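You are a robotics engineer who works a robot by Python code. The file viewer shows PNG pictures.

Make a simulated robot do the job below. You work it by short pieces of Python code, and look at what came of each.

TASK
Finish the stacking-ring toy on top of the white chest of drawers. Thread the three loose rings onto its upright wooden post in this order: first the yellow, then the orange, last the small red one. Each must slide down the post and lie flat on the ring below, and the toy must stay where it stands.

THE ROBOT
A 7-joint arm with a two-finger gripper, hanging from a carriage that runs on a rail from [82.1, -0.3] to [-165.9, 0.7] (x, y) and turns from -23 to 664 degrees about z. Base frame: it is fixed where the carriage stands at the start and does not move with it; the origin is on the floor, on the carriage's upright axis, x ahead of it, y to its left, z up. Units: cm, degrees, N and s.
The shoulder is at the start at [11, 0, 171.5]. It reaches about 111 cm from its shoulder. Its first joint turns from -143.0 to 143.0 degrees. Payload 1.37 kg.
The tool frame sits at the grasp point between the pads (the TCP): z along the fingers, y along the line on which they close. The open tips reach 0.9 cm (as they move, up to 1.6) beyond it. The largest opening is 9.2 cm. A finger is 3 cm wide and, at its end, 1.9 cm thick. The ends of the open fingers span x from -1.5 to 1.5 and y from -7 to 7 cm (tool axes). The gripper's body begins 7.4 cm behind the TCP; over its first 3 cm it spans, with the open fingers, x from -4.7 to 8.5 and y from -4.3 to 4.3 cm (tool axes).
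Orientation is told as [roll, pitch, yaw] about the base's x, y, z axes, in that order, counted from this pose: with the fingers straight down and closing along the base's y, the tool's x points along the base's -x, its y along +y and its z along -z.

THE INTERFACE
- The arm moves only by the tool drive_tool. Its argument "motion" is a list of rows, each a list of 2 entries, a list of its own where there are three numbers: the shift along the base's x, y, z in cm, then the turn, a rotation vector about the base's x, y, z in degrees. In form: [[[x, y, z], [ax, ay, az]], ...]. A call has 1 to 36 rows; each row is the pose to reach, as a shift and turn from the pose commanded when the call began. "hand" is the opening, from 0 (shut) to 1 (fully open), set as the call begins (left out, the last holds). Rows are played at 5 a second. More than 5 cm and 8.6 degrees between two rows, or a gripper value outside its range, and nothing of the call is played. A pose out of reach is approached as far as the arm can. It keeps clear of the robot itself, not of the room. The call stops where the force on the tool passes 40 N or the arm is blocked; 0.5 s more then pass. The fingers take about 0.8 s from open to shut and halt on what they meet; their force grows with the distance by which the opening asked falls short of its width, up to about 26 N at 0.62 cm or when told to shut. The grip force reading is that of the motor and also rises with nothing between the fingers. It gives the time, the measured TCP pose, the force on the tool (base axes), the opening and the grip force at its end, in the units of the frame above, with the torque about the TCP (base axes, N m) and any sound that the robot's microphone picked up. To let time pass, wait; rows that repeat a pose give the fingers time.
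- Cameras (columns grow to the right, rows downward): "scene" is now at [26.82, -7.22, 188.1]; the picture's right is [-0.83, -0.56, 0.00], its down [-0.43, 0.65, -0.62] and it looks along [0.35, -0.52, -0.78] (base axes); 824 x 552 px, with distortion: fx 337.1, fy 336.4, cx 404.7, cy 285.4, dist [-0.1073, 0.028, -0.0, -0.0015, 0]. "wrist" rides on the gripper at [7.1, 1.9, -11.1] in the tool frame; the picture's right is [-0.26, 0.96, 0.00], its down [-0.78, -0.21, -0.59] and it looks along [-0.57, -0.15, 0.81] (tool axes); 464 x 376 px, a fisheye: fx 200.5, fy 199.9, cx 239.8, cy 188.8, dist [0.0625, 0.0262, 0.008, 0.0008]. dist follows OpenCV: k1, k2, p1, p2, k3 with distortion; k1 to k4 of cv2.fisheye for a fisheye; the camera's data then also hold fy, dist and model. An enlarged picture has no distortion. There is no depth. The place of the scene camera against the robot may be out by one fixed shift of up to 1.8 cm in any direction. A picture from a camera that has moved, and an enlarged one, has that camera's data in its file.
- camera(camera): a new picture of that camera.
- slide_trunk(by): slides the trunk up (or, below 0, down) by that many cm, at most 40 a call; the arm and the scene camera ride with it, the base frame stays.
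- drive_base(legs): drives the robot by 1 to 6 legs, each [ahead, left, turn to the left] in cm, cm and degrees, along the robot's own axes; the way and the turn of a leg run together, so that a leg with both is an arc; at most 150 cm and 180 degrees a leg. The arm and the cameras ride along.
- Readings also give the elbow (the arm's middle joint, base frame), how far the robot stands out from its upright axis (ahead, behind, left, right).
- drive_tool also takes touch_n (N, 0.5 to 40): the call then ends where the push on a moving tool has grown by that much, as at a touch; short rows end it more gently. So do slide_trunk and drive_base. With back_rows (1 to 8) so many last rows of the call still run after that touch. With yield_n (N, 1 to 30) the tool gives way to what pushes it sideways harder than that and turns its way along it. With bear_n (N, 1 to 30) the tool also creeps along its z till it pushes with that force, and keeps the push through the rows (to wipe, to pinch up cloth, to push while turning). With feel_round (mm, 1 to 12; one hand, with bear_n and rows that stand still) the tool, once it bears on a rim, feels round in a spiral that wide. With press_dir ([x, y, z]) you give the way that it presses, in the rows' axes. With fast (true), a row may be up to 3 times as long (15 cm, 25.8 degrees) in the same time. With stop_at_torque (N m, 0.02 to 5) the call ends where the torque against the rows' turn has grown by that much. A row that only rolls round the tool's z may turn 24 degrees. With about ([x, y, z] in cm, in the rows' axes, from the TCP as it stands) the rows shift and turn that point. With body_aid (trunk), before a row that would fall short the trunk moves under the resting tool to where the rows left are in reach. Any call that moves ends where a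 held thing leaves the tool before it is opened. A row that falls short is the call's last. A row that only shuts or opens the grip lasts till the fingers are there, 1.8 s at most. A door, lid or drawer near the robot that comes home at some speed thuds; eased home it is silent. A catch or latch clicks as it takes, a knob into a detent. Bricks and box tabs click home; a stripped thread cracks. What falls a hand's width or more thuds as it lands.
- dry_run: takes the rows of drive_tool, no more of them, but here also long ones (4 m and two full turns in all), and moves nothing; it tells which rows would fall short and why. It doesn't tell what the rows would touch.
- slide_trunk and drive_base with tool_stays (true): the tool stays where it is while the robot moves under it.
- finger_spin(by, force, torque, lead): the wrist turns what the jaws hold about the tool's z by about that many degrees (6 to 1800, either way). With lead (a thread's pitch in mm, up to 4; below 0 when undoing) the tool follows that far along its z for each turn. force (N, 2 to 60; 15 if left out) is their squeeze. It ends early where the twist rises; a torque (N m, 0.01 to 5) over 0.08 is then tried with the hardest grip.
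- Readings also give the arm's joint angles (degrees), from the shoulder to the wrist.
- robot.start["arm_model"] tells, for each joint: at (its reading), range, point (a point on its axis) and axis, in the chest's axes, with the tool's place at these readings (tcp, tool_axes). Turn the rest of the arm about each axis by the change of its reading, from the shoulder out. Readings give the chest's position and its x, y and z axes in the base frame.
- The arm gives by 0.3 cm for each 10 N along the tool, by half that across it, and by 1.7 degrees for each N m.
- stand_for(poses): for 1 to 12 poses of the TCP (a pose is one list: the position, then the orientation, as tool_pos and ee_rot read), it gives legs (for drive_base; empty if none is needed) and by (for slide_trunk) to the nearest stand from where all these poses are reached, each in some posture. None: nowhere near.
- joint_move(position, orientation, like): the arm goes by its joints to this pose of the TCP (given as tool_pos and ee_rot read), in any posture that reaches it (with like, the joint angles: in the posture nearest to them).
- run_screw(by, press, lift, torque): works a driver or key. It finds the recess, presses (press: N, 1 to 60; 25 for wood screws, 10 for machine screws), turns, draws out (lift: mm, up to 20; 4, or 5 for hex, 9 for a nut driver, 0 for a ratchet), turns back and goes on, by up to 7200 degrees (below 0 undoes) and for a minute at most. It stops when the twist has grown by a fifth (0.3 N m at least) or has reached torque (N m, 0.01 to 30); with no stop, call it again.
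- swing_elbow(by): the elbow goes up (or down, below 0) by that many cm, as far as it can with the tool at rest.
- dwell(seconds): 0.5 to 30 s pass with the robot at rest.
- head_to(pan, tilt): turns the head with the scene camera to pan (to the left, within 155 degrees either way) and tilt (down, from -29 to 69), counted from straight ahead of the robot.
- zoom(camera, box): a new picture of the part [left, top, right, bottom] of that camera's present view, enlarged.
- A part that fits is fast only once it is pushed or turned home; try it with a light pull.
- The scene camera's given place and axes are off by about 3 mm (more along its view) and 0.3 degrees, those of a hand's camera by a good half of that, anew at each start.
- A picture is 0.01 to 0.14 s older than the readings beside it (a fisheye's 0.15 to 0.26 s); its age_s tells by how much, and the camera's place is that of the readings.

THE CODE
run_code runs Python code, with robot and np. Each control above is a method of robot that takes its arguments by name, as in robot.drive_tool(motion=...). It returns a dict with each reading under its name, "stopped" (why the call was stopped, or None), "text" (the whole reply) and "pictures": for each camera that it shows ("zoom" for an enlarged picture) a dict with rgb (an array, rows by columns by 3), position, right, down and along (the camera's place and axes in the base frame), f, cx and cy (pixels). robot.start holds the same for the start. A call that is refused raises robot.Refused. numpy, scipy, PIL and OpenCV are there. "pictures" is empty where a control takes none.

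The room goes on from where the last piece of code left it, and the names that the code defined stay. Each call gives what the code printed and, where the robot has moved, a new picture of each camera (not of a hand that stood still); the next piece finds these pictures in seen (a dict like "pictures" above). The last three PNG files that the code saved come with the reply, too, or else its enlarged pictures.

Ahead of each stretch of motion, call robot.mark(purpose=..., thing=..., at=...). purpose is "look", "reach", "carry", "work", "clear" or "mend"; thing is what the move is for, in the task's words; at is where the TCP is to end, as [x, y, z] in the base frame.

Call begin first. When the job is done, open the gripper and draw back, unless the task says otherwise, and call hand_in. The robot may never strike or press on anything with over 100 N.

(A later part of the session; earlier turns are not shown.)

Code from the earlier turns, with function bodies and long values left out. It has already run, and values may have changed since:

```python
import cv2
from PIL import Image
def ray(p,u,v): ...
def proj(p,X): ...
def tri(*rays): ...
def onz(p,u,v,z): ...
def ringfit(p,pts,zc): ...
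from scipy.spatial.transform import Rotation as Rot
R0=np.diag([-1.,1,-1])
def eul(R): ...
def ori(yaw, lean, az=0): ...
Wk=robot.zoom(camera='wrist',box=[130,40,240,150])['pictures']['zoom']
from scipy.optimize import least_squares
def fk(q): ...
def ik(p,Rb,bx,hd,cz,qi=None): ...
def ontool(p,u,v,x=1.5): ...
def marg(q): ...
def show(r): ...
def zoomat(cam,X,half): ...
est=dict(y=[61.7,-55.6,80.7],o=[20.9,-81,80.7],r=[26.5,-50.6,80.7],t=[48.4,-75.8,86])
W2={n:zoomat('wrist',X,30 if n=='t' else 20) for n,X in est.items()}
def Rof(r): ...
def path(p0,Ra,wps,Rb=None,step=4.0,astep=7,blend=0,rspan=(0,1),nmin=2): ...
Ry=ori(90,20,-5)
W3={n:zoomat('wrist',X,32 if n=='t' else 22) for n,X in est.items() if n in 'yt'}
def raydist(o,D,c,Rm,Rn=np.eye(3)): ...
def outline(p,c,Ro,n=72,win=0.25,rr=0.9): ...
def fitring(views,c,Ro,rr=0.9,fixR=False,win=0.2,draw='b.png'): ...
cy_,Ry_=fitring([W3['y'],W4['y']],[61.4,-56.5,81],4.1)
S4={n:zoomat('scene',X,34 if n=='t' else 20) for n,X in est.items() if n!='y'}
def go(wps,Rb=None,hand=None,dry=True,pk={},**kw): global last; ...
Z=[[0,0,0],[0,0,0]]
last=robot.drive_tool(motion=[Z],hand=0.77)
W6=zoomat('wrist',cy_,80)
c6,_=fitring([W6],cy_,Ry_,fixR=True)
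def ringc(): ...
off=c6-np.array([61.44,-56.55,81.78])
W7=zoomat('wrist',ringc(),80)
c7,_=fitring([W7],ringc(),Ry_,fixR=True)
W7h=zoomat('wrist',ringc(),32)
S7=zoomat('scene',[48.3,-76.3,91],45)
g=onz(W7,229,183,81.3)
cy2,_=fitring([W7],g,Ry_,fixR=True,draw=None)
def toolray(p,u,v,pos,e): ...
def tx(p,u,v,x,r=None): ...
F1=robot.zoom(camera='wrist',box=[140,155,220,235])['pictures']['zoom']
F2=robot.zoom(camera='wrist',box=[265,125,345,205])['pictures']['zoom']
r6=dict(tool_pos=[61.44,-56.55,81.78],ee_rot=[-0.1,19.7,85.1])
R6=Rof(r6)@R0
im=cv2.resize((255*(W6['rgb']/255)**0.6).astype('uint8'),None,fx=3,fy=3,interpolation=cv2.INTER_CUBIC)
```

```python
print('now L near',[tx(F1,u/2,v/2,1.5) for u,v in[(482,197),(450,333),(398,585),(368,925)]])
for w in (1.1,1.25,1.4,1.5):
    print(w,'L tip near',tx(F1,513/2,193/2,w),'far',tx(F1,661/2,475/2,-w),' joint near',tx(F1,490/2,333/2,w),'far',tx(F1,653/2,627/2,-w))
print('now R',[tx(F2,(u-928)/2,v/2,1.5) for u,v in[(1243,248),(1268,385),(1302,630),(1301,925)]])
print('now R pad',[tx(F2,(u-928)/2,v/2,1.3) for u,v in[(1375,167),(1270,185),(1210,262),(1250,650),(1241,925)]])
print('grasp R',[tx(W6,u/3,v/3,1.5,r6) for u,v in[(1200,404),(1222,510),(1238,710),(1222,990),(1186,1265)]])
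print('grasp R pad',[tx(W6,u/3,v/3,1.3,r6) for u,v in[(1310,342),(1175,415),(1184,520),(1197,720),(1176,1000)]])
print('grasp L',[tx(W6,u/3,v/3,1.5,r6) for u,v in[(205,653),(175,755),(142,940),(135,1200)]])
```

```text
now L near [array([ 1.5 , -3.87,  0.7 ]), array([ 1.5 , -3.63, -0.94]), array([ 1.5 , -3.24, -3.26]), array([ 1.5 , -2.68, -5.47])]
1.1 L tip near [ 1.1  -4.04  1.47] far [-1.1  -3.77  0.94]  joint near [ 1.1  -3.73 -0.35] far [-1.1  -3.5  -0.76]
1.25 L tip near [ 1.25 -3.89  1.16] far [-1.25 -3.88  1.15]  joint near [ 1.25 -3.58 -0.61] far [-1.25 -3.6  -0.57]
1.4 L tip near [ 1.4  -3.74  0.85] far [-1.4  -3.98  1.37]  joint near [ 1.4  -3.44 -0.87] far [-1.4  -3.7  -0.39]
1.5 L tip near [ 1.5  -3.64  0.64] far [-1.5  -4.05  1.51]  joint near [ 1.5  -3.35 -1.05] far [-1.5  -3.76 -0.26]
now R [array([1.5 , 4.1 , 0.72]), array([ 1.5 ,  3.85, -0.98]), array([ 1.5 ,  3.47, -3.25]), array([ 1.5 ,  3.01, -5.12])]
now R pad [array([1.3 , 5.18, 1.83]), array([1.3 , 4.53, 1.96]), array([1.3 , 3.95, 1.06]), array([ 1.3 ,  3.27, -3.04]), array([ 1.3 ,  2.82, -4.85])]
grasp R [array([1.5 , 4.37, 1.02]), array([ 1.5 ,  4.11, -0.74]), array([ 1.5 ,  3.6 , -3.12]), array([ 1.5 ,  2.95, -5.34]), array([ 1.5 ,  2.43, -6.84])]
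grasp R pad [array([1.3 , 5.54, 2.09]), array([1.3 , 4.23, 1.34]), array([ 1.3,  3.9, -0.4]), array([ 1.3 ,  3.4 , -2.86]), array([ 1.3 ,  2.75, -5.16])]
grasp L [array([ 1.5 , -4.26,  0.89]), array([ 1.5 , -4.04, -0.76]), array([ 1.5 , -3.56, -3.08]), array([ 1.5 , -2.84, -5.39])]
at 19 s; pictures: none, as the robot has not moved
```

```python
def row(p,R,base=None):
    base=base or last
    return [(np.array(p)-base['tool_pos']).tolist(),Rot.from_matrix(R@Rof(base).T).as_rotvec(degrees=True).tolist()]
for lean in (0,5,10):
    R=ori(90,lean,-5)
    m=[row(p,R) for p in ([60,-61.7,88],[60,-61.7,81.4],[60,-61.7,88],[56,-66,98],[48.2,-76.4,97.5],[48.2,-76.4,92],[48.2,-76.4,87.5])]
    print(lean,robot.dry_run(motion=m)['text'])
for lean in (5,10,15,20):
    e=[float(a) for a in eul(ori(-90,lean))]
    r=robot.stand_for(poses=[[20.8,-81,81.6]+e]);print('o',lean,r['legs'],r['by'])
for lean in (0,5):
    e=[float(a) for a in eul(ori(90,lean,-5))]
    r=robot.stand_for(poses=[[48.2,-76.4,97.5]+e,[48.2,-76.4,87.5]+e,[60,-61.7,81.4]+e]);print('p',lean,r['legs'],r['by'])
for p,r in((W6,r6),(F1,last)):
    R=Rof(r)@R0;print(R.T@(p['position']-r['tool_pos']),(R.T@p['along']*100))
```

```text
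0 would fall short: row 5, 6, 7 (row 5: the arm can't take that pose from this posture; short by 1.4 cm and 0.0 degrees; no clear posture reaches the last pose from here; it does with the tool turned by [-11.0, -10.0, 0.0] degrees about the base axes; with body_aid the robot looks for a place from which the rows are in reach)
5 every row is in reach
10 every row is in reach
o 5 [[0.0, 0.0, -30.0]] -20.0
o 10 [[0.0, 0.0, -30.0]] -20.0
o 15 [[0.0, 0.0, -15.0]] -20.0
o 20 [] -20.0
p 0 [[1.6, 0.7, 0.0], [0.0, 0.0, -15.0]] -10.0
p 5 [[0.0, 0.0, -15.0]] -10.0
[  7.25   1.99 -10.96] [-56.84 -15.4   80.83]
[  7.15   2.03 -10.98] [-57.03 -15.49  80.68]
at 19 s; pictures: scene, wrist
```

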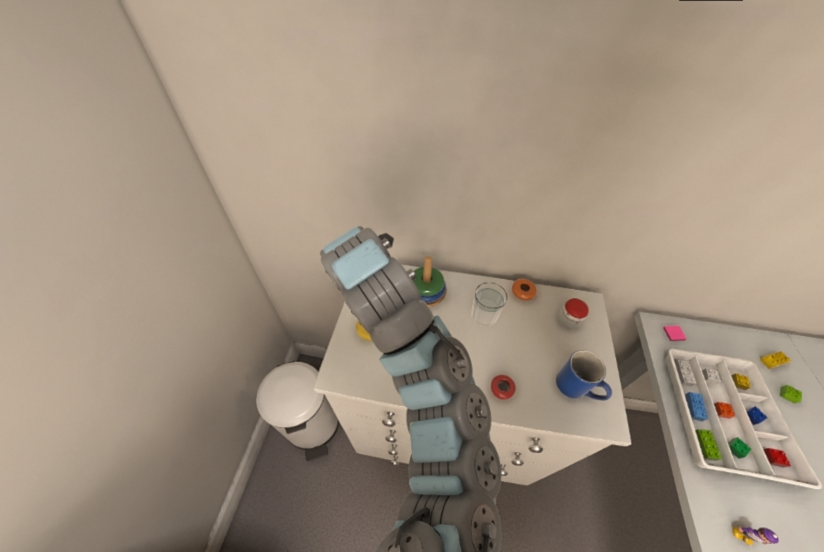

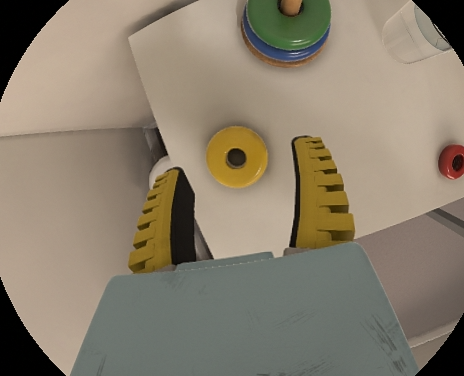

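```python
o_,d_=ray(Wk,278,126);hs=(o_+d_*(-85.69-o_[1])/d_[1])[2];print('skirting h',hs,'wall',onz(Wk,271,128,hs))
Ry=ori(90,6,-5)
robot.mark(purpose='mend',thing='yellow ring',at=[59.95,-61.7,81.3])
go([[59.95,-61.75,86],[59.95,-61.75,82.0]],Ry,hand=1,pk=dict(step=2.6,blend=2,rspan=(0,0.8)))
m=[[[0,0,-0.2*(i+1)],[0,0,0]] for i in range(7)]+[[[0,0,0.2],[0,0,0]]]
last=robot.drive_tool(motion=m[:-1],touch_n=2.5);show(last)
W5=zoomat('wrist',cy2,85)
c5,_=fitring([W5],cy2,Ry_,fixR=True);print((Rof(last)@R0).T@(c5-last['tool_pos']))
```

```text
skirting h 9.663709001201184 wall [-20.52 -86.86   9.66]
{'stopped': None, 't': 21.2, 'tool_pos': [59.94, -61.81, 81.96], 'ee_rot': [0.2, 6.1, 84.8], 'contact_force': [-0.2, 0.4, -0.7], 'ft_torque': [-0.02, -0.04, -0.03], 'grip_width': 9.2, 'grip_force': 0.1, 'joint angles': [5.5, 15.5, 26.5, 13.5, 32.0, -35.1, -144.4], 'chest position': [21.35, -0.14, 130.61], 'robot x, y, heading': [21.32, -0.43, -22.9]}
{'stopped': "stopped in row 6: the force on the tool changed by as much as was asked; the commanded pose now lies on the row's line, as far along as the tool got", 't': 22.9, 'tool_pos': [60.1, -61.83, 81.1], 'ee_rot': [0.1, 6.1, 84.8], 'contact_force': [-0.2, 1.1, 1.0], 'ft_torque': [0.01, -0.03, 0.04], 'grip_width': 9.2, 'grip_force': 0.0, 'joint angles': [5.6, 15.4, 26.1, 13.2, 31.4, -34.6, -144.6], 'chest position': [21.34, -0.14, 130.61], 'robot x, y, heading': [21.32, -0.43, -22.9]}
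c [ 60.11 -62.    81.29] D 8.18 shifts [0. 0.] med 0.011
[ 0.18 -0.03 -0.17]
at 23 s; pictures: scene, wrist, b.png
```

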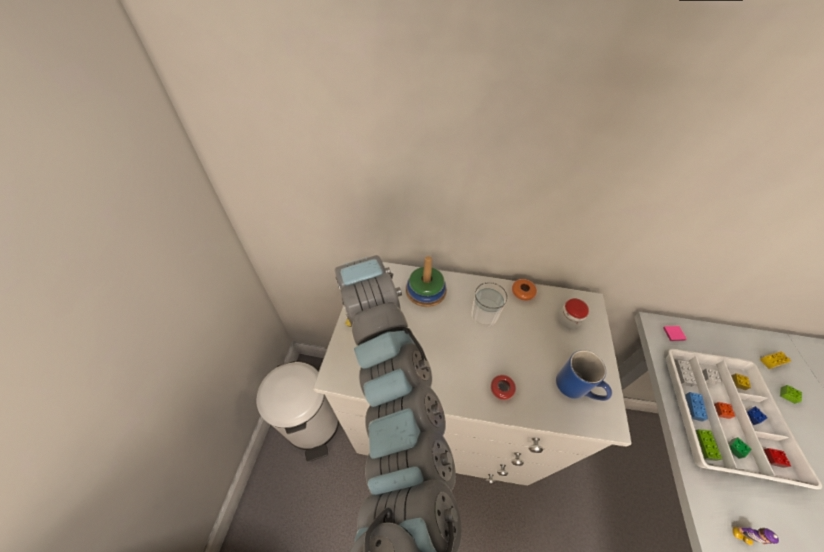

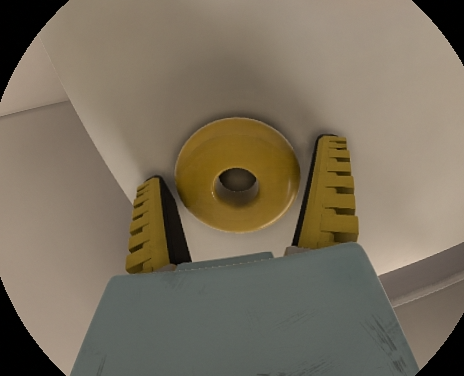

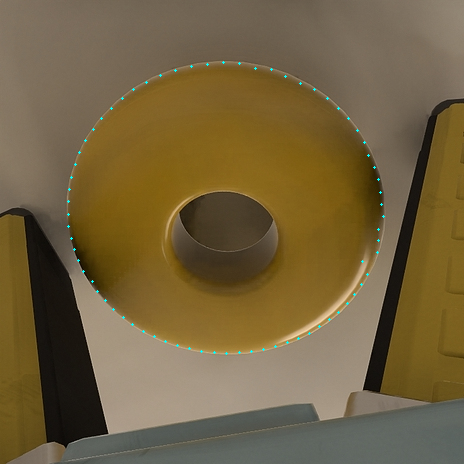

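```python
last=robot.drive_tool(motion=[[[0,-0.15,0.15],[0,0,0]]]*4,hand=0.825);show(last)
def held(Ro,half=85,draw='b.png',rr=0.9):
    c=np.array(last['tool_pos'])+[0,0,0.0]
    Wz=zoomat('wrist',c,half);c,_=fitring([Wz],c,Ro,fixR=True,draw=draw,rr=rr)
    print('in tool',(Rof(last)@R0).T@(c-last['tool_pos']),'in cam',np.array([(c-Wz['position'])@Wz[k] for k in('right','down','along')]));return c,Wz
c6,W6=held(Ry_,draw='a.png')
if last['grip_force']>6:
    robot.mark(purpose='carry',thing='yellow ring',at=[48.2,-76.5,87.2])
    go([np.array(last['tool_pos'])+[0,0,2.5]],pk=dict(step=1.0))
    c7,W7=held(Ry_)
```

```text
{'stopped': None, 't': 24.1, 'tool_pos': [59.98, -62.0, 81.43], 'ee_rot': [0.0, 6.0, 84.9], 'contact_force': [-0.1, -0.4, 3.2], 'ft_torque': [0.02, 0.0, -0.04], 'grip_width': 7.81, 'grip_force': 8.8, 'joint angles': [5.7, 15.5, 26.2, 13.2, 31.4, -34.7, -144.9], 'chest position': [21.36, -0.17, 130.61], 'robot x, y, heading': [21.32, -0.43, -22.9]}
c [ 59.82 -62.12  81.47] D 8.18 shifts [-0.  0.] med 0.008
in tool [ 0.14  0.15 -0.03] in cam [-0.03 -0.71 13.25]
{'stopped': None, 't': 25.3, 'tool_pos': [59.9, -61.88, 83.75], 'ee_rot': [0.0, 5.7, 84.9], 'contact_force': [0.5, 0.3, -0.5], 'ft_torque': [-0.02, -0.01, -0.02], 'grip_width': 7.81, 'grip_force': 8.3, 'joint angles': [6.2, 15.8, 26.7, 14.0, 32.3, -36.0, -144.4], 'chest position': [21.34, -0.14, 130.61], 'robot x, y, heading': [21.32, -0.43, -22.9]}
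c [ 59.85 -62.11  83.81] D 8.18 shifts [-0.  0.] med 0.011
in tool [ 0.24  0.03 -0.04] in cam [-0.03 -0.7  13.23]
at 25 s; pictures: scene, wrist, a.png, b.png
```

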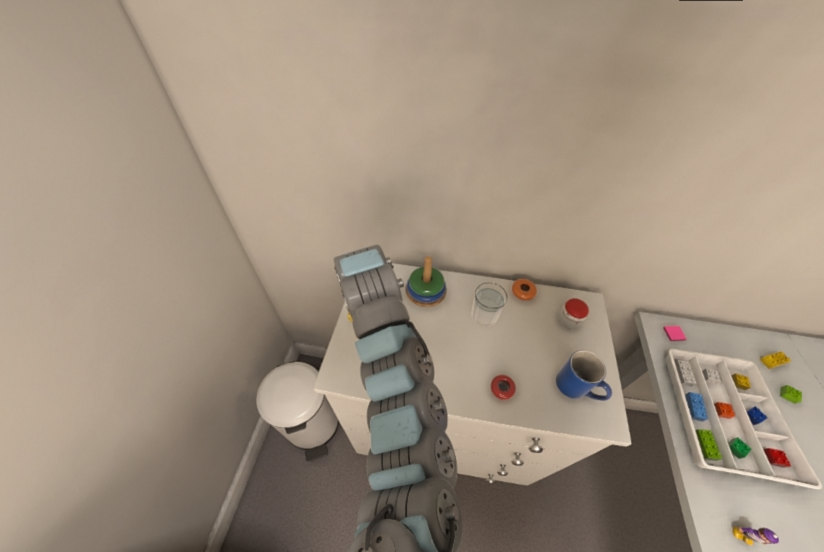

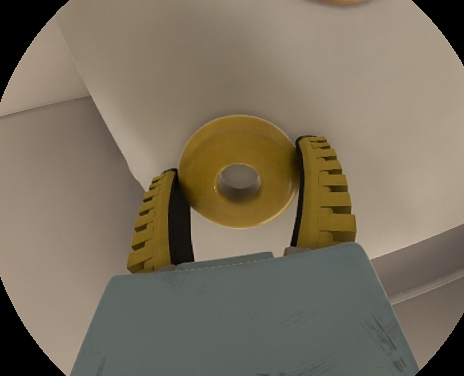

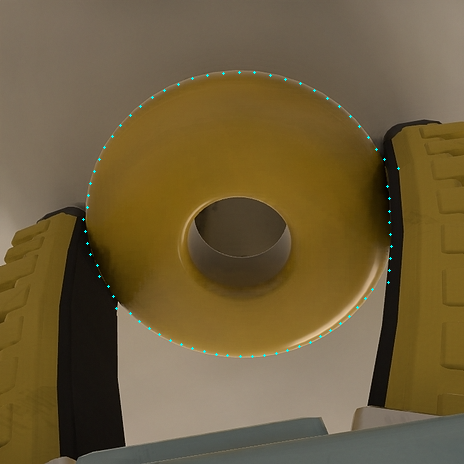

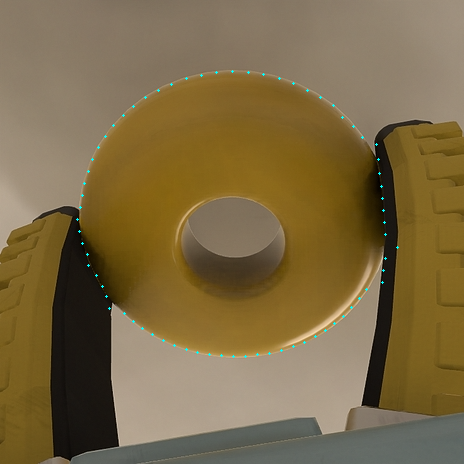

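```python
go([[59.7,-62.1,88],[55.5,-66,97],[51,-70.7,97.8]],Ry,pk=dict(step=2.6,blend=3))
c8,W8=held(Ry_,draw='a.png')
W8p=zoomat('wrist',[48.2,-76.5,90],32)
Image.fromarray(W8p['rgb']).resize((928,928),Image.LANCZOS).save('b.png')
```

```text
{'stopped': None, 't': 27.9, 'tool_pos': [51.08, -70.74, 97.84], 'ee_rot': [0.0, 6.1, 85.0], 'contact_force': [0.8, -0.8, -0.5], 'ft_torque': [0.01, 0.02, 0.0], 'grip_width': 7.81, 'grip_force': 8.6, 'joint angles': [11.0, 26.2, 27.2, 7.8, 8.9, -36.0, -168.9], 'chest position': [21.35, -0.12, 130.63], 'robot x, y, heading': [21.32, -0.43, -22.9]}
c [ 51.   -70.92  97.81] D 8.18 shifts [-0.  0.] med 0.014
in tool [0.18 0.07 0.05] in cam [-0.03 -0.7  13.21]
at 28 s; pictures: scene, wrist, a.png, b.png
```

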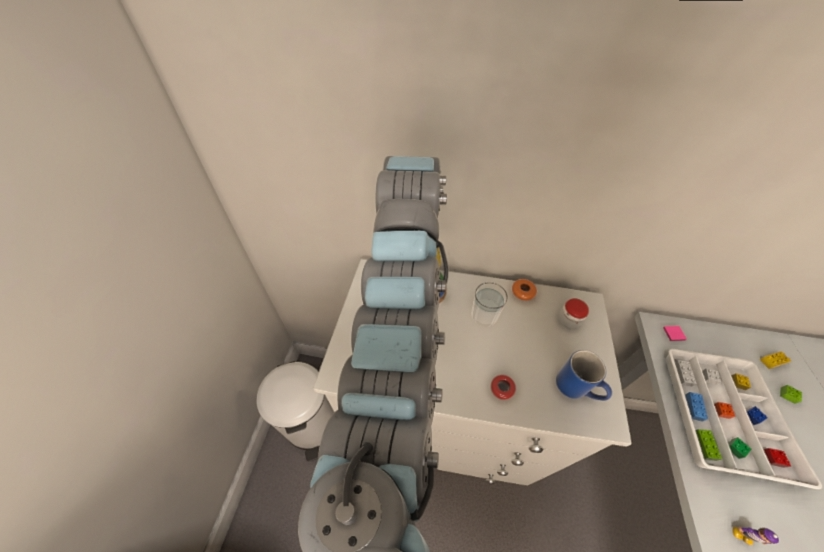

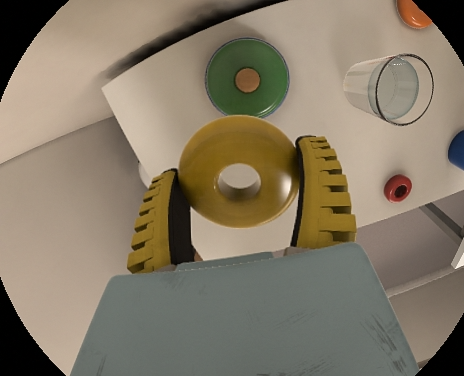

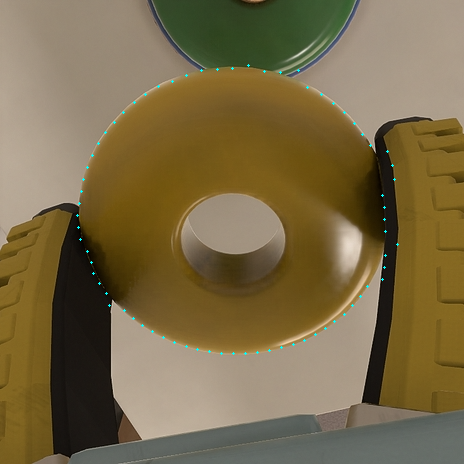

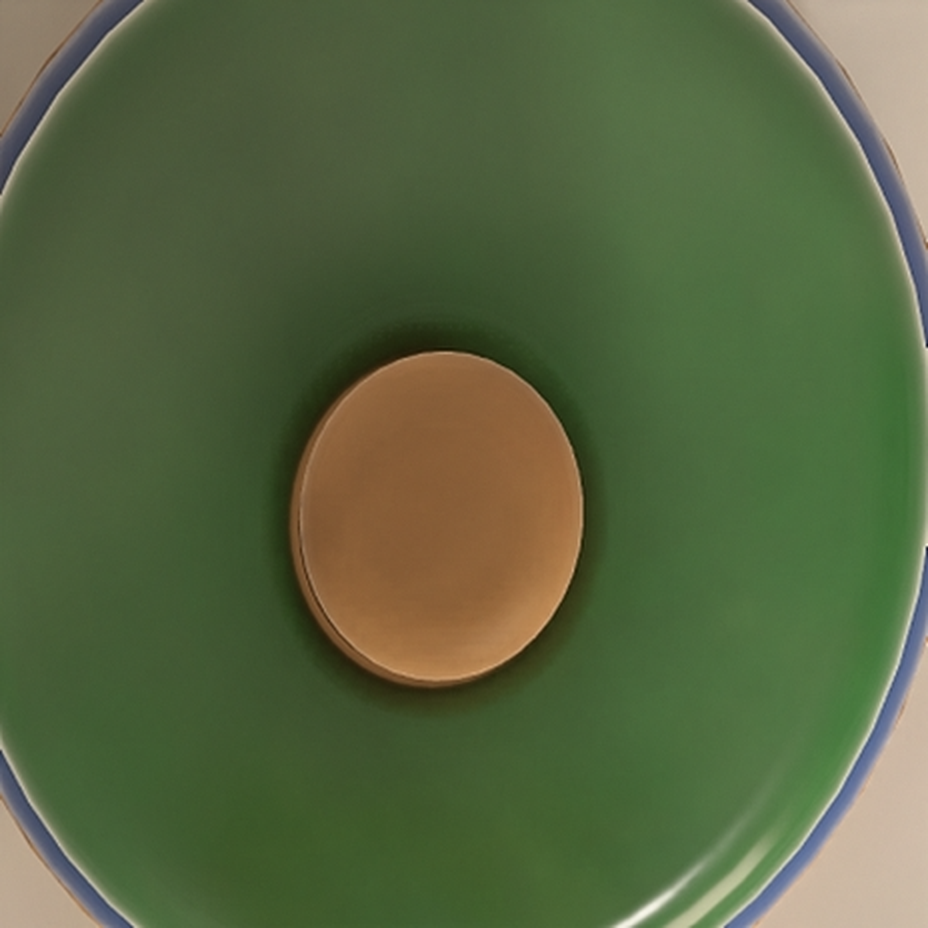

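```python
pc,pd=ringfit(W8p,[(u/2,v/2) for u,v in[(445,351),(583,510),(436,682),(300,522)]],93.3);print(pc,pd,W8p['position'])
print(tri(ray(W3['t'],705-464,137),ray(W2['t'],1599-1392,360),ray(W8p,220.5,259)))
off=c8-last['tool_pos'];print(off)
Ry=ori(90,6,-12)
tgt=np.r_[pc-off[:2],95.9]
print(robot.dry_run(motion=[row(tgt,Ry),row(tgt-[0,0,4],Ry),row(tgt-[0,0,9],Ry)])['text'])
go([tgt+[0.2,0.4,1.2],tgt],Ry,pk=dict(step=1.8,blend=1.0,rspan=(0,0.8)))
c9,W9=held(Ry_,draw='a.png')
W9p=zoomat('wrist',c9,40)
im=cv2.resize(W9p['rgb'],None,fx=2,fy=2,interpolation=cv2.INTER_CUBIC)
Image.fromarray(im).save('b.png')
```

```text
[ 48.41 -76.51] 1.8001495380605386 [ 48.57 -76.44 109.58]
(array([ 48.24, -76.56,  93.03]), [0.21, 0.16, 0.16])
[-0.08 -0.18 -0.03]
every row is in reach
{'stopped': None, 't': 29.8, 'tool_pos': [48.43, -76.52, 95.96], 'ee_rot': [0.2, 6.4, 78.1], 'contact_force': [0.6, 0.5, 0.0], 'ft_torque': [0.01, 0.03, 0.02], 'grip_width': 7.81, 'grip_force': 8.6, 'joint angles': [32.7, 30.7, 13.7, 1.3, -3.1, -30.3, -161.4], 'chest position': [21.34, -0.14, 130.63], 'robot x, y, heading': [21.31, -0.44, -22.9]}
c [ 48.44 -76.74  95.93] D 8.18 shifts [ 0. -0.] med 0.011
in tool [ 0.21 -0.05  0.05] in cam [-0.03 -0.71 13.23]
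at 30 s; pictures: scene, wrist, a.png, b.png
```

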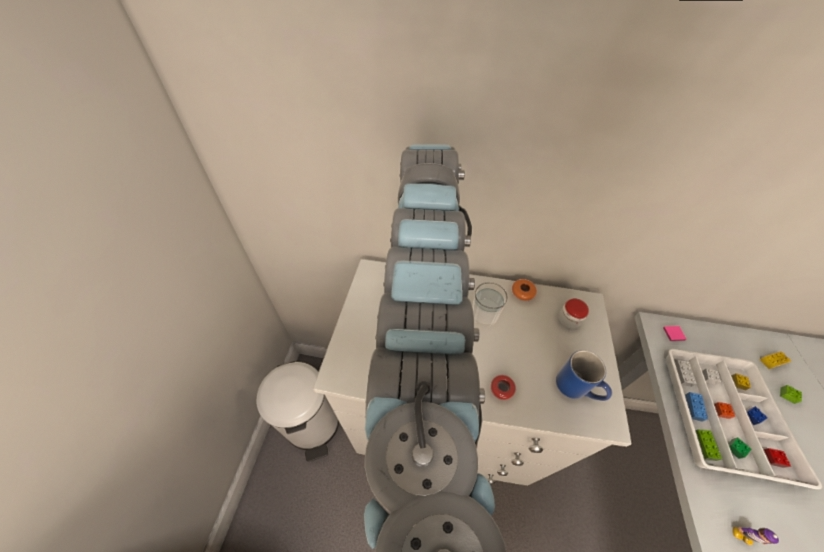

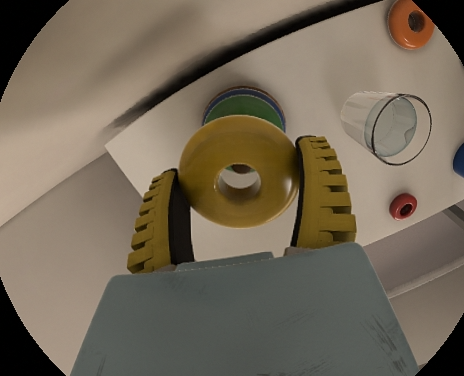

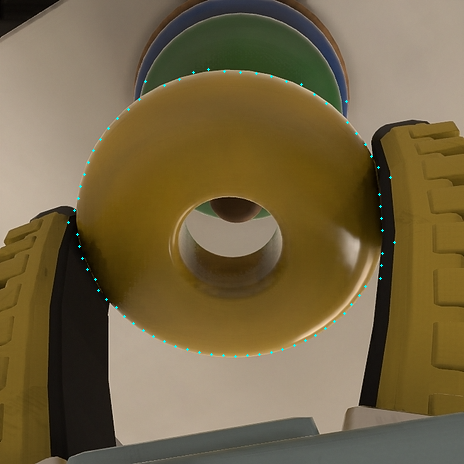

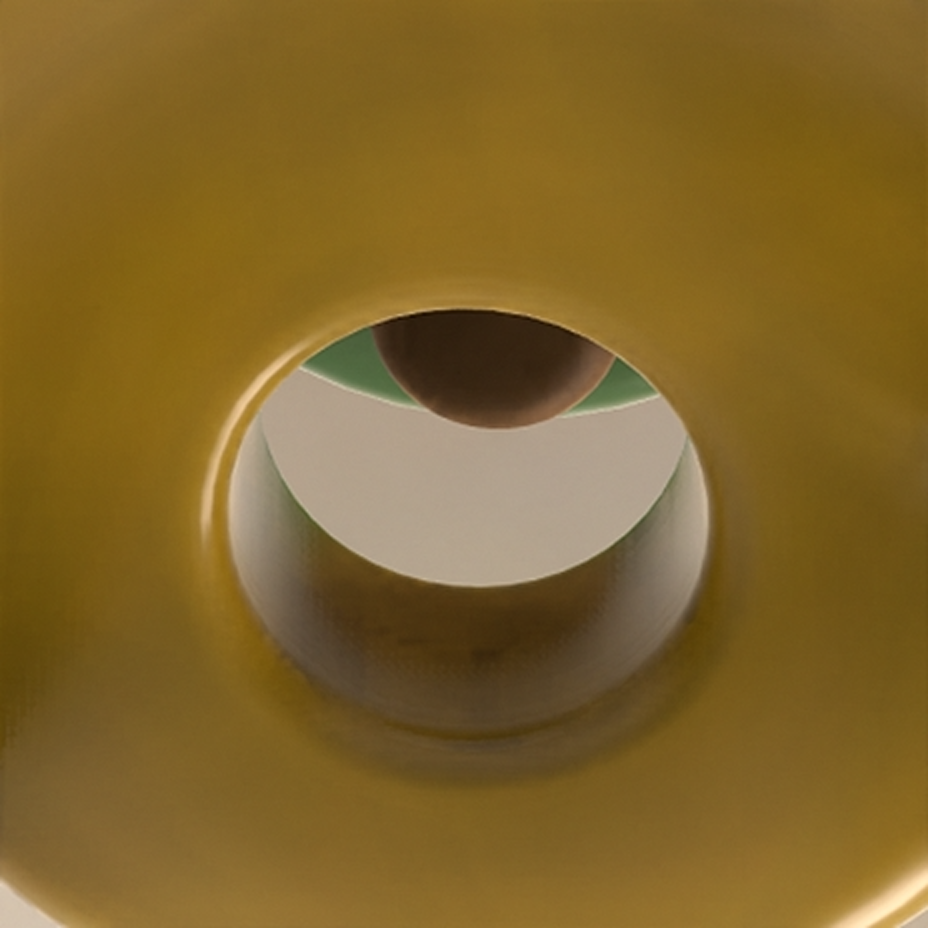

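```python
def sph(p,pts,zc,r=0.9):
    RS=[ray(p,u/2,v/2) for u,v in pts]
    f=lambda x:[np.linalg.norm(np.cross(np.r_[x,zc]-o,d))-r for o,d in RS]
    s_=least_squares(f,pc);return s_.x,s_.fun
for zc in (92.8,93.05,93.3): print(zc,sph(W9p,[(373,330),(420,404),(497,429),(570,410),(615,358)],zc))
print('hole bottom',ringfit(W9p,[(u/2,v/2) for u,v in[(263,425),(330,535),(478,586),(620,535),(688,440)]],c9[2]-0.85),c9)
print('green',ringfit(W9p,[(u/2,v/2) for u,v in[(300,368),(415,408),(575,415),(655,397)]],84.5))
for zz in(84,84.3,84.6):
    P=[onz(W9p,u/2,v/2,zz)[:2] for u,v in[(300,368),(415,408),(575,415),(655,397)]]+[onz(W9,u,v,zz)[:2] for u,v in[(240,13),(143,85),(339,95)]]
    P=np.array(P);M=np.c_[2*P,np.ones(len(P))];s_=np.linalg.lstsq(M,(P**2).sum(1),rcond=None)[0];print(zz,s_[:2],2*np.sqrt(s_[2]+s_[0]**2+s_[1]**2))
```

```text
92.8 (array([ 48.44, -76.45]), array([ 0.01,  0.  , -0.01,  0.01,  0.01]))
93.05 (array([ 48.38, -76.56]), array([ 0.  ,  0.  , -0.01,  0.01,  0.  ]))
93.3 (array([ 48.32, -76.67]), array([-0.01,  0.01, -0.01,  0.01, -0.01]))
hole bottom (array([ 48.39, -76.8 ]), np.float64(2.685203183144532)) [ 48.44 -76.74  95.93]
green (array([ 48.44, -76.49]), np.float64(9.773879244967832))
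84 [ 48.54 -76.35] 9.908165015113145
84.3 [ 48.5  -76.42] 9.783009246500903
84.6 [ 48.46 -76.49] 9.657853477889935
at 30 s; pictures: none, as the robot has not moved
```

```python
pc=np.array([48.42,-76.52])
p0=np.array(last['tool_pos'])+[0,0.25,0]
go([p0-[0,0,0.8],np.r_[p0[:2],86.9]],pk=dict(step=1.0),touch_n=3)
c10,W10=held(Ry_,draw='a.png')
```

```text
{'stopped': "stopped in row 12: the force on the tool changed by as much as was asked; the commanded pose now lies on the row's line, as far along as the tool got", 't': 34.3, 'tool_pos': [48.41, -76.08, 87.01], 'ee_rot': [0.1, 6.2, 78.3], 'contact_force': [0.6, 0.4, 0.1], 'ft_torque': [0.0, -0.01, 0.0], 'grip_width': 7.89, 'grip_force': 8.4, 'joint angles': [38.8, 28.3, 9.5, 0.5, -0.7, -27.2, -158.7], 'chest position': [21.35, -0.14, 130.62], 'robot x, y, heading': [21.32, -0.43, -22.9]}
c [ 48.27 -76.33  87.16] D 8.18 shifts [0. 0.] med 0.017
in tool [ 0.29  0.09 -0.12] in cam [-0.03 -0.72 13.1 ]
at 34 s; pictures: scene, wrist, a.png
```

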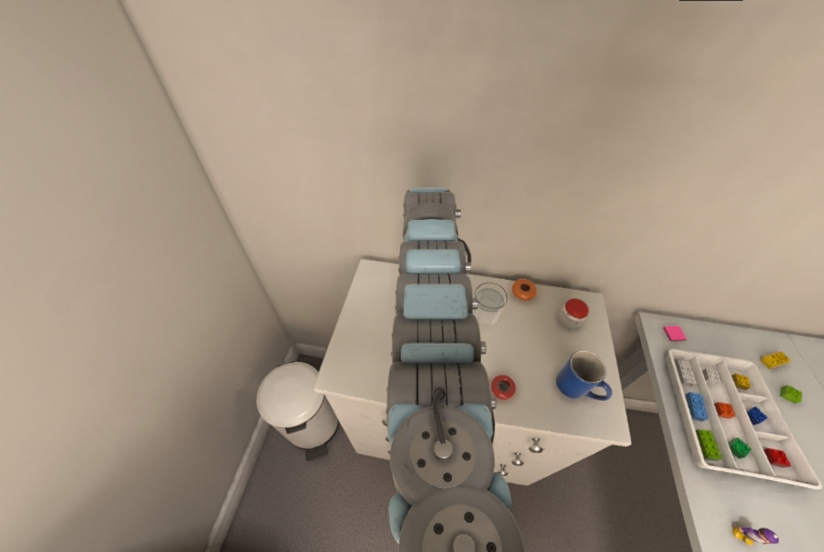

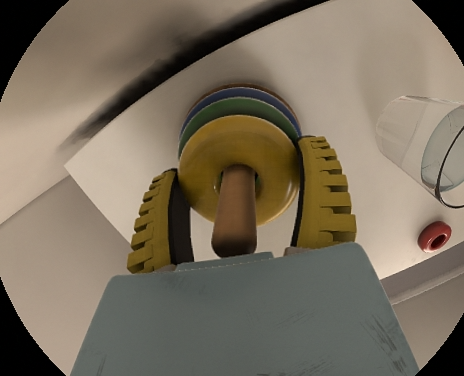

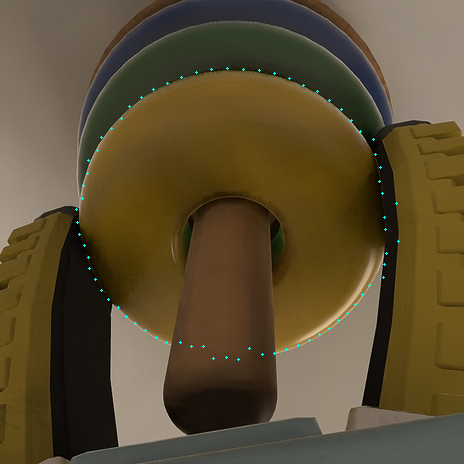

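```python
p0=np.array(last['tool_pos'])
robot.mark(purpose='clear',thing='yellow ring',at=(p0+[0,0,10]).tolist())
m=[[[0,0,z_],[0,0,0]] for z_ in (0,0,0.3,1.5,3.8,6.5,8.6,9.6,10)]
last=robot.drive_tool(motion=m,hand=0.97);show(last)
Wt=zoomat('wrist',[48.4,-76.5,88],60);Image.fromarray(Wt['rgb']).save('a.png')
for lean in (6,9,12,15,18):
    R=ori(-90,lean,0)
    m=[row([34,-75.5,97],ori(0,lean)),row([21,-77,96],R),row([20.8,-81,92],R),row([20.8,-81.1,88],R),row([20.8,-81.1,81.5],R)]
    print(lean,robot.dry_run(motion=m)['text'])
```

```text
{'stopped': None, 't': 36.8, 'tool_pos': [48.6, -76.1, 96.99], 'ee_rot': [0.1, 6.1, 78.3], 'contact_force': [-0.2, 0.9, 0.1], 'ft_torque': [0.02, 0.02, 0.01], 'grip_width': 8.93, 'grip_force': 0.3, 'joint angles': [31.3, 30.4, 14.6, 2.3, -2.5, -31.5, -162.0], 'chest position': [21.35, -0.13, 130.63], 'robot x, y, heading': [21.32, -0.43, -22.9]}
6 would fall short: row 3, 4, 5 (row 3: the arm can't take that pose from this posture; short by 2.7 cm and 0.0 degrees; no clear posture reaches the last pose from here; it does with the tool turned by [-15.0, 0.0, 0.0] degrees about the base axes; with body_aid the robot looks for a place from which the rows are in reach)
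9 would fall short: row 3, 4, 5 (row 3: the arm can't take that pose from this posture; short by 1.1 cm and 0.0 degrees; no clear posture reaches the last pose from here; it does with the tool turned by [-11.0, -10.0, 2.0] degrees about the base axes; with body_aid the robot looks for a place from which the rows are in reach)
12 would fall short: row 4, 5 (row 4: the arm can't take that pose from this posture; short by 1.0 cm and 0.0 degrees; the last pose is in reach with the trunk moved by -10.0 cm; with body_aid the robot looks for a place from which the rows are in reach)
15 would fall short: row 5 (row 5: the arm can't take that pose from this posture; short by 1.2 cm and 0.0 degrees; the last pose is in reach with the trunk moved by -5.0 cm; with body_aid the robot looks for a place from which the rows are in reach)
18 every row is in reach
at 37 s; pictures: scene, wrist, a.png
```

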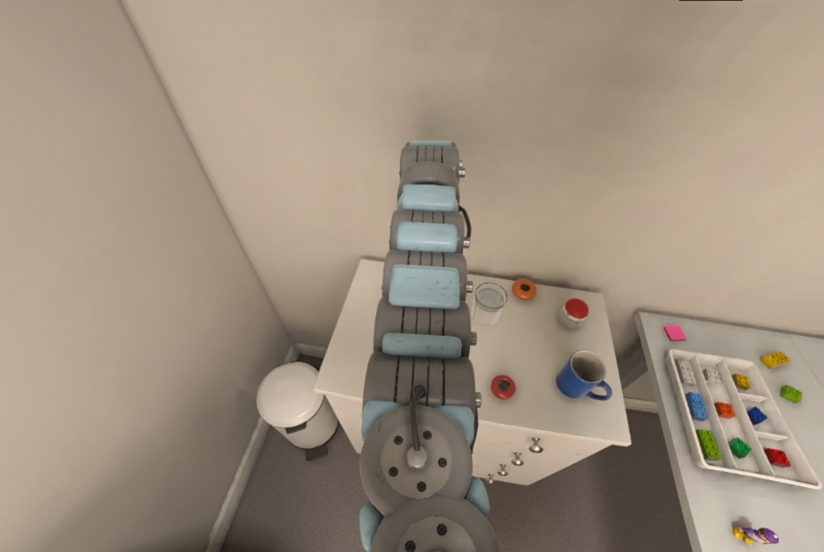

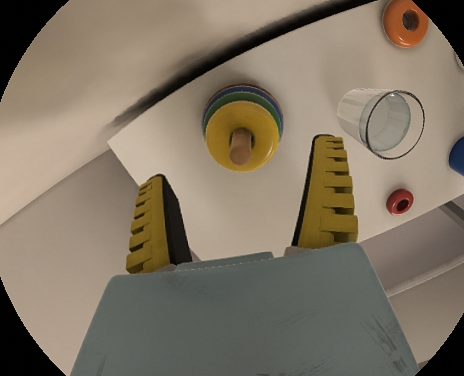

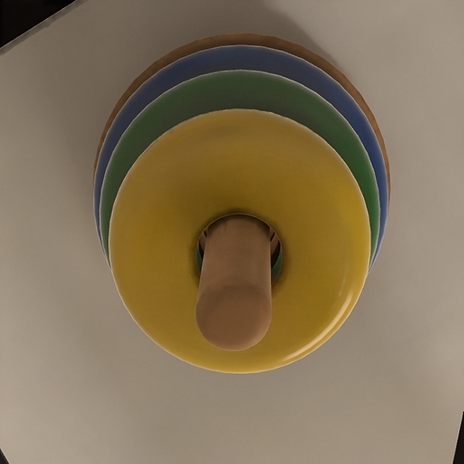

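```python
print('yellow now',ringfit(Wt,[(242,109),(109,240),(243,373),(371,240)],86.8))
Ro_=ori(-90,12,0)
m=[row([34,-75.5,97],ori(0,10)),row([21,-77,96],Ro_),row([20.8,-80.6,97],Ro_),row([20.8,-81.2,91.3],Ro_),row([22,-78,105],Ro_),row([48.4,-76.5,107],Ro_),row([48.4,-76.5,98],Ro_)]
t=robot.dry_run(motion=m)['text'];print(t)
if 'every row' in t:
    robot.mark(purpose='reach',thing='orange ring',at=[20.8,-81.1,81.6])
    go([[40,-74.5,97.3],[27,-75.5,97.2],[20.8,-80.4,97]],Ro_,hand=0.88,pk=dict(step=3,astep=8.3,blend=5,rspan=(0,0.95)))
    Wo1=zoomat('wrist',[20.8,-81.1,81.1],45)
    co,Rdo=fitring([W2['o'],Wo1],[20.8,-81.1,81.1],3.5)
```

```text
yellow now (array([ 48.36, -76.11]), np.float64(8.321622113869736))
every row is in reach
{'stopped': None, 't': 42.1, 'tool_pos': [20.67, -80.31, 96.85], 'ee_rot': [-0.1, -11.9, -90.0], 'contact_force': [0.4, 0.4, 0.0], 'ft_torque': [-0.03, 0.0, -0.01], 'grip_width': 8.15, 'grip_force': 0.2, 'joint angles': [55.0, 31.5, 14.3, 0.2, 1.0, -27.8, -16.6], 'chest position': [21.41, -0.09, 130.29], 'robot x, y, heading': [21.32, -0.43, -22.9]}
c [ 21.19 -81.08  81.19] D 6.99 shifts [-0.29 -0.06  0.07  0.01] med 0.026
at 42 s; pictures: scene, wrist, b.png
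```

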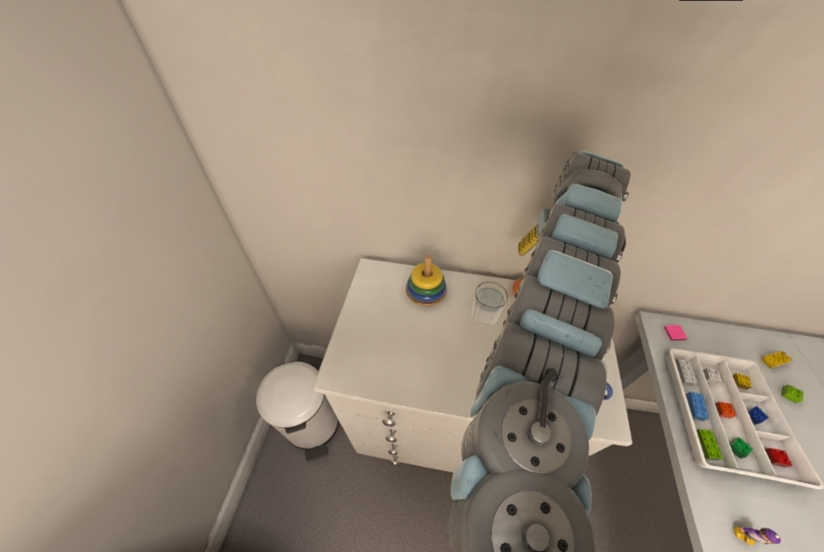

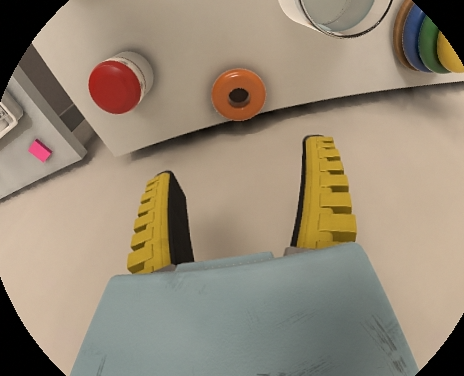

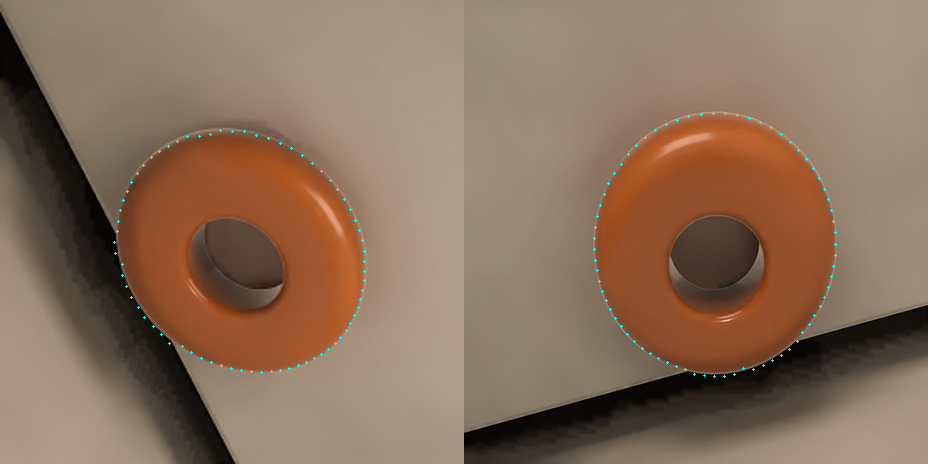

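```python
St1=zoomat('scene',est['t'],34)
last=robot.slide_trunk(by=-10);show(last)
Wo2=zoomat('wrist',co,55)
co,Rdo=fitring([Wo1,Wo2],co,3.5)
fitring([Wo2],co,3.5,fixR=True,draw=None)
print(robot.dry_run(motion=[row([21.2,-81.1,81.3],Ro_)])['text'])
Image.fromarray(np.hstack([S4['t']['rgb'],St1['rgb']])).save('a.png')
```

```text
{'stopped': None, 't': 43.8, 'tool_pos': [20.48, -80.4, 87.01], 'ee_rot': [-0.1, -11.9, -90.0], 'contact_force': [0.3, 0.0, 0.5], 'ft_torque': [-0.01, -0.01, -0.02], 'grip_width': 8.15, 'grip_force': 0.3, 'joint angles': [54.8, 31.5, 14.5, 0.1, 1.1, -27.7, -16.7], 'chest position': [21.43, -0.07, 120.64], 'robot x, y, heading': [21.32, -0.43, -22.9]}
c [ 21.21 -80.52  81.68] D 6.83 shifts [ 0.08 -0.33 -0.04  0.12] med 0.024
c [ 21.11 -80.67  81.21] D 7.0 shifts [-0. -0.] med 0.027
every row is in reach
at 44 s; pictures: scene, wrist, b.png, a.png
```

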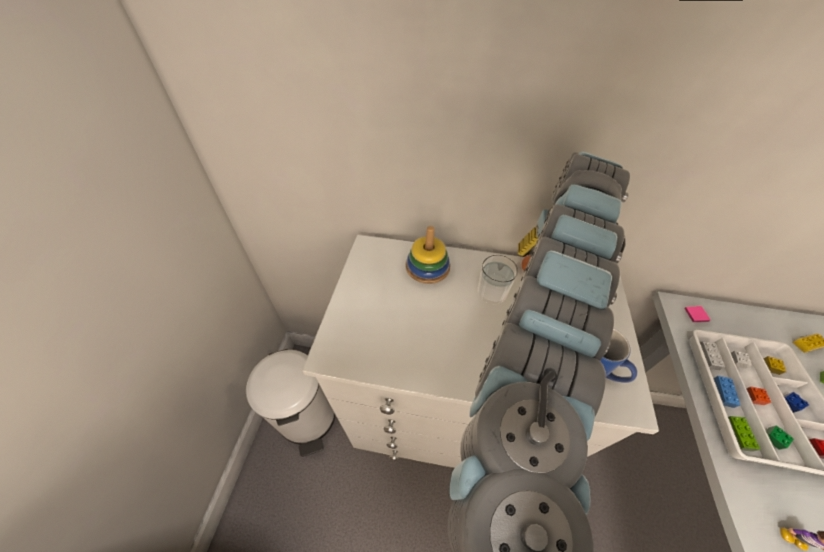

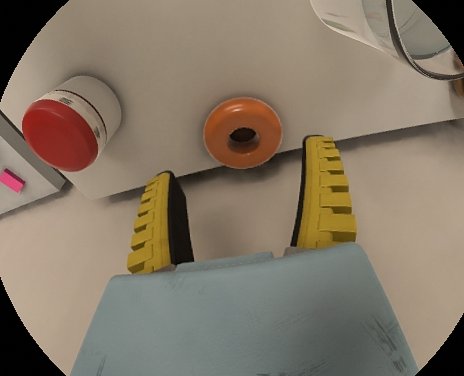

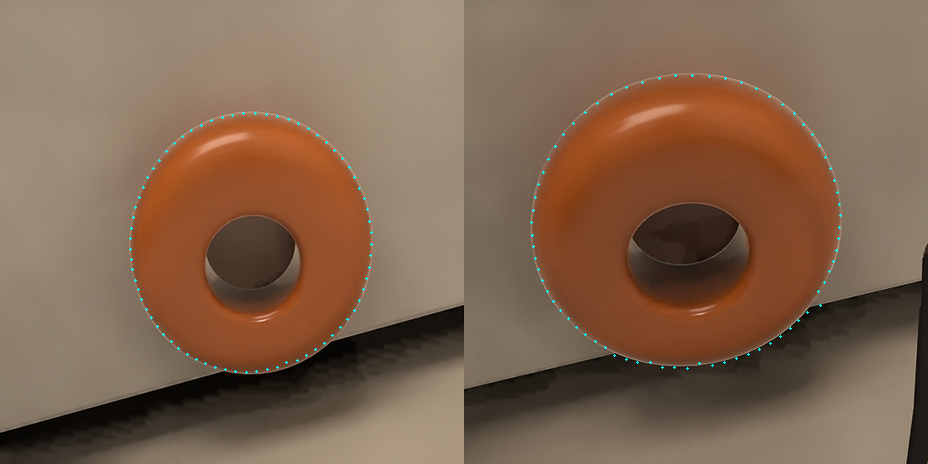

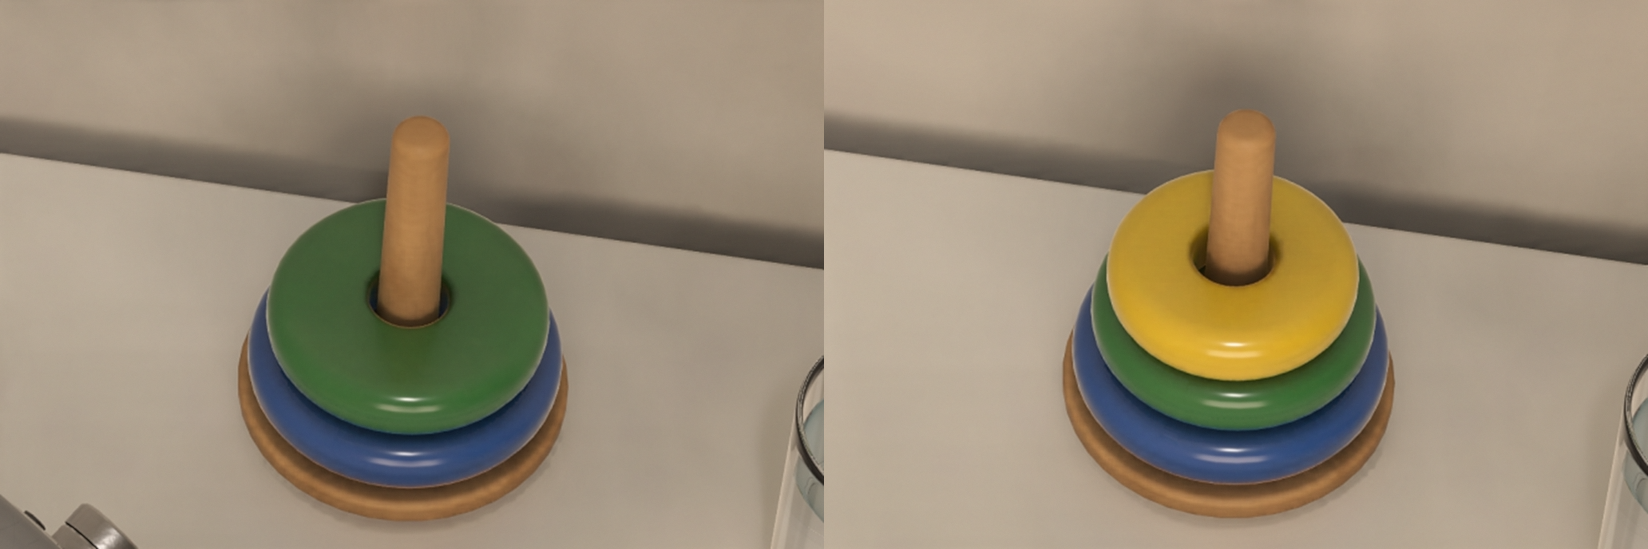

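```python
go([[21.12,-80.85,84.2],[21.12,-80.85,81.62]],Ro_,pk=dict(step=1.2,blend=1),touch_n=3)
Rdo=3.5
c5,W5=held(Rdo,half=75)
```

```text
{'stopped': None, 't': 46.5, 'tool_pos': [21.38, -80.64, 81.54], 'ee_rot': [-0.1, -11.9, -90.0], 'contact_force': [-0.9, -0.4, 0.3], 'ft_torque': [0.01, -0.01, 0.03], 'grip_width': 8.15, 'grip_force': 0.9, 'joint angles': [61.0, 29.7, 9.8, 0.1, 2.8, -26.1, -13.7], 'chest position': [21.43, -0.07, 120.63], 'robot x, y, heading': [21.32, -0.43, -22.9]}
c [ 21.01 -80.82  81.09] D 7.0 shifts [-0.  0.] med 0.026
in tool [-0.09 -0.37  0.48] in cam [-0.22 -0.84 13.65]
at 47 s; pictures: scene, wrist, b.png
```

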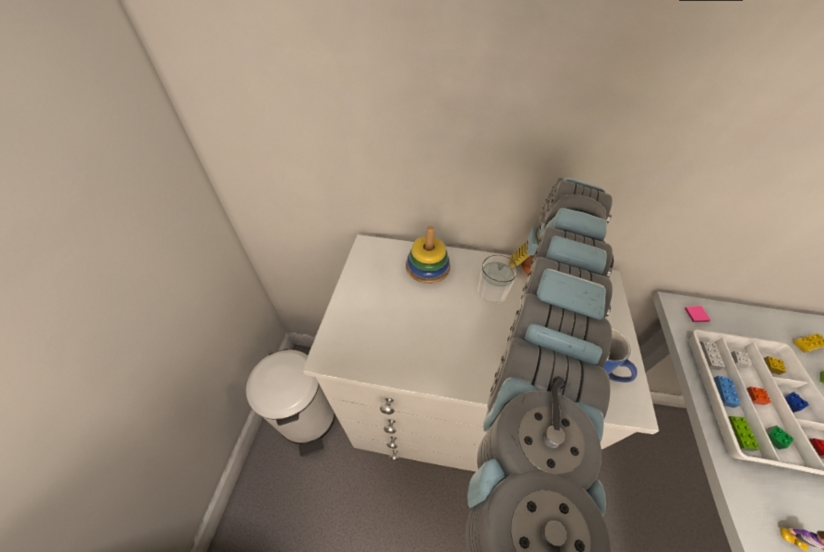

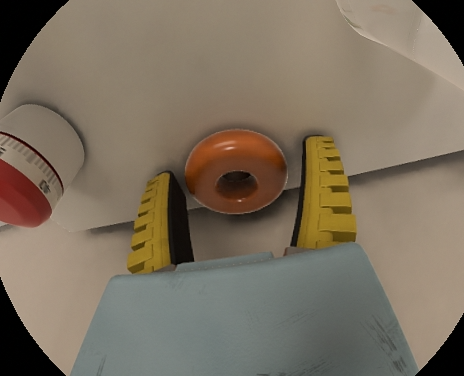

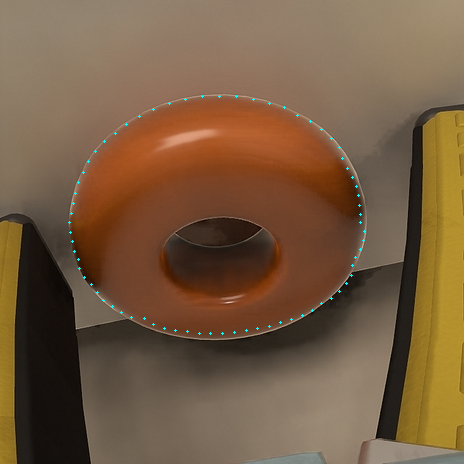

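```python
last=robot.drive_tool(motion=[[[-0.22,0,0],[0,0,0]]]*4,hand=0.69);show(last)
c6,W6=held(Rdo,half=75,draw='a.png')
if last['grip_force']>6:
    robot.mark(purpose='carry',thing='orange ring',at=[48.4,-76.4,89.3])
    go([np.array(last['tool_pos'])+[0,0.5,2.5]],pk=dict(step=1.0))
    c7,W7=held(Rdo,half=75)
```

```text
{'stopped': None, 't': 47.4, 'tool_pos': [21.04, -80.68, 81.59], 'ee_rot': [0.0, -12.2, -90.2], 'contact_force': [-0.6, 0.4, 1.2], 'ft_torque': [0.04, 0.02, 0.02], 'grip_width': 6.65, 'grip_force': 9.4, 'joint angles': [60.5, 29.8, 10.4, 0.0, 3.2, -25.9, -14.4], 'chest position': [21.43, -0.09, 120.63], 'robot x, y, heading': [21.32, -0.43, -22.9]}
c [ 21.   -80.9   81.27] D 7.0 shifts [ 0. -0.] med 0.027
in tool [-0.15 -0.04  0.36] in cam [-0.05 -0.88 13.49]
{'stopped': None, 't': 48.5, 'tool_pos': [21.11, -80.23, 84.18], 'ee_rot': [0.0, -12.3, -90.1], 'contact_force': [0.7, 0.1, -1.2], 'ft_torque': [-0.05, 0.02, -0.03], 'grip_width': 6.67, 'grip_force': 9.2, 'joint angles': [54.5, 30.8, 14.6, -0.3, 2.3, -26.4, -16.6], 'chest position': [21.45, -0.07, 120.63], 'robot x, y, heading': [21.31, -0.43, -22.9]}
c [ 20.9  -80.35  83.61] D 7.0 shifts [-0. -0.] med 0.03
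in tool [-0.   -0.21  0.58] in cam [-0.05 -0.92 13.59]
at 49 s; pictures: scene, wrist, a.png, b.png
```

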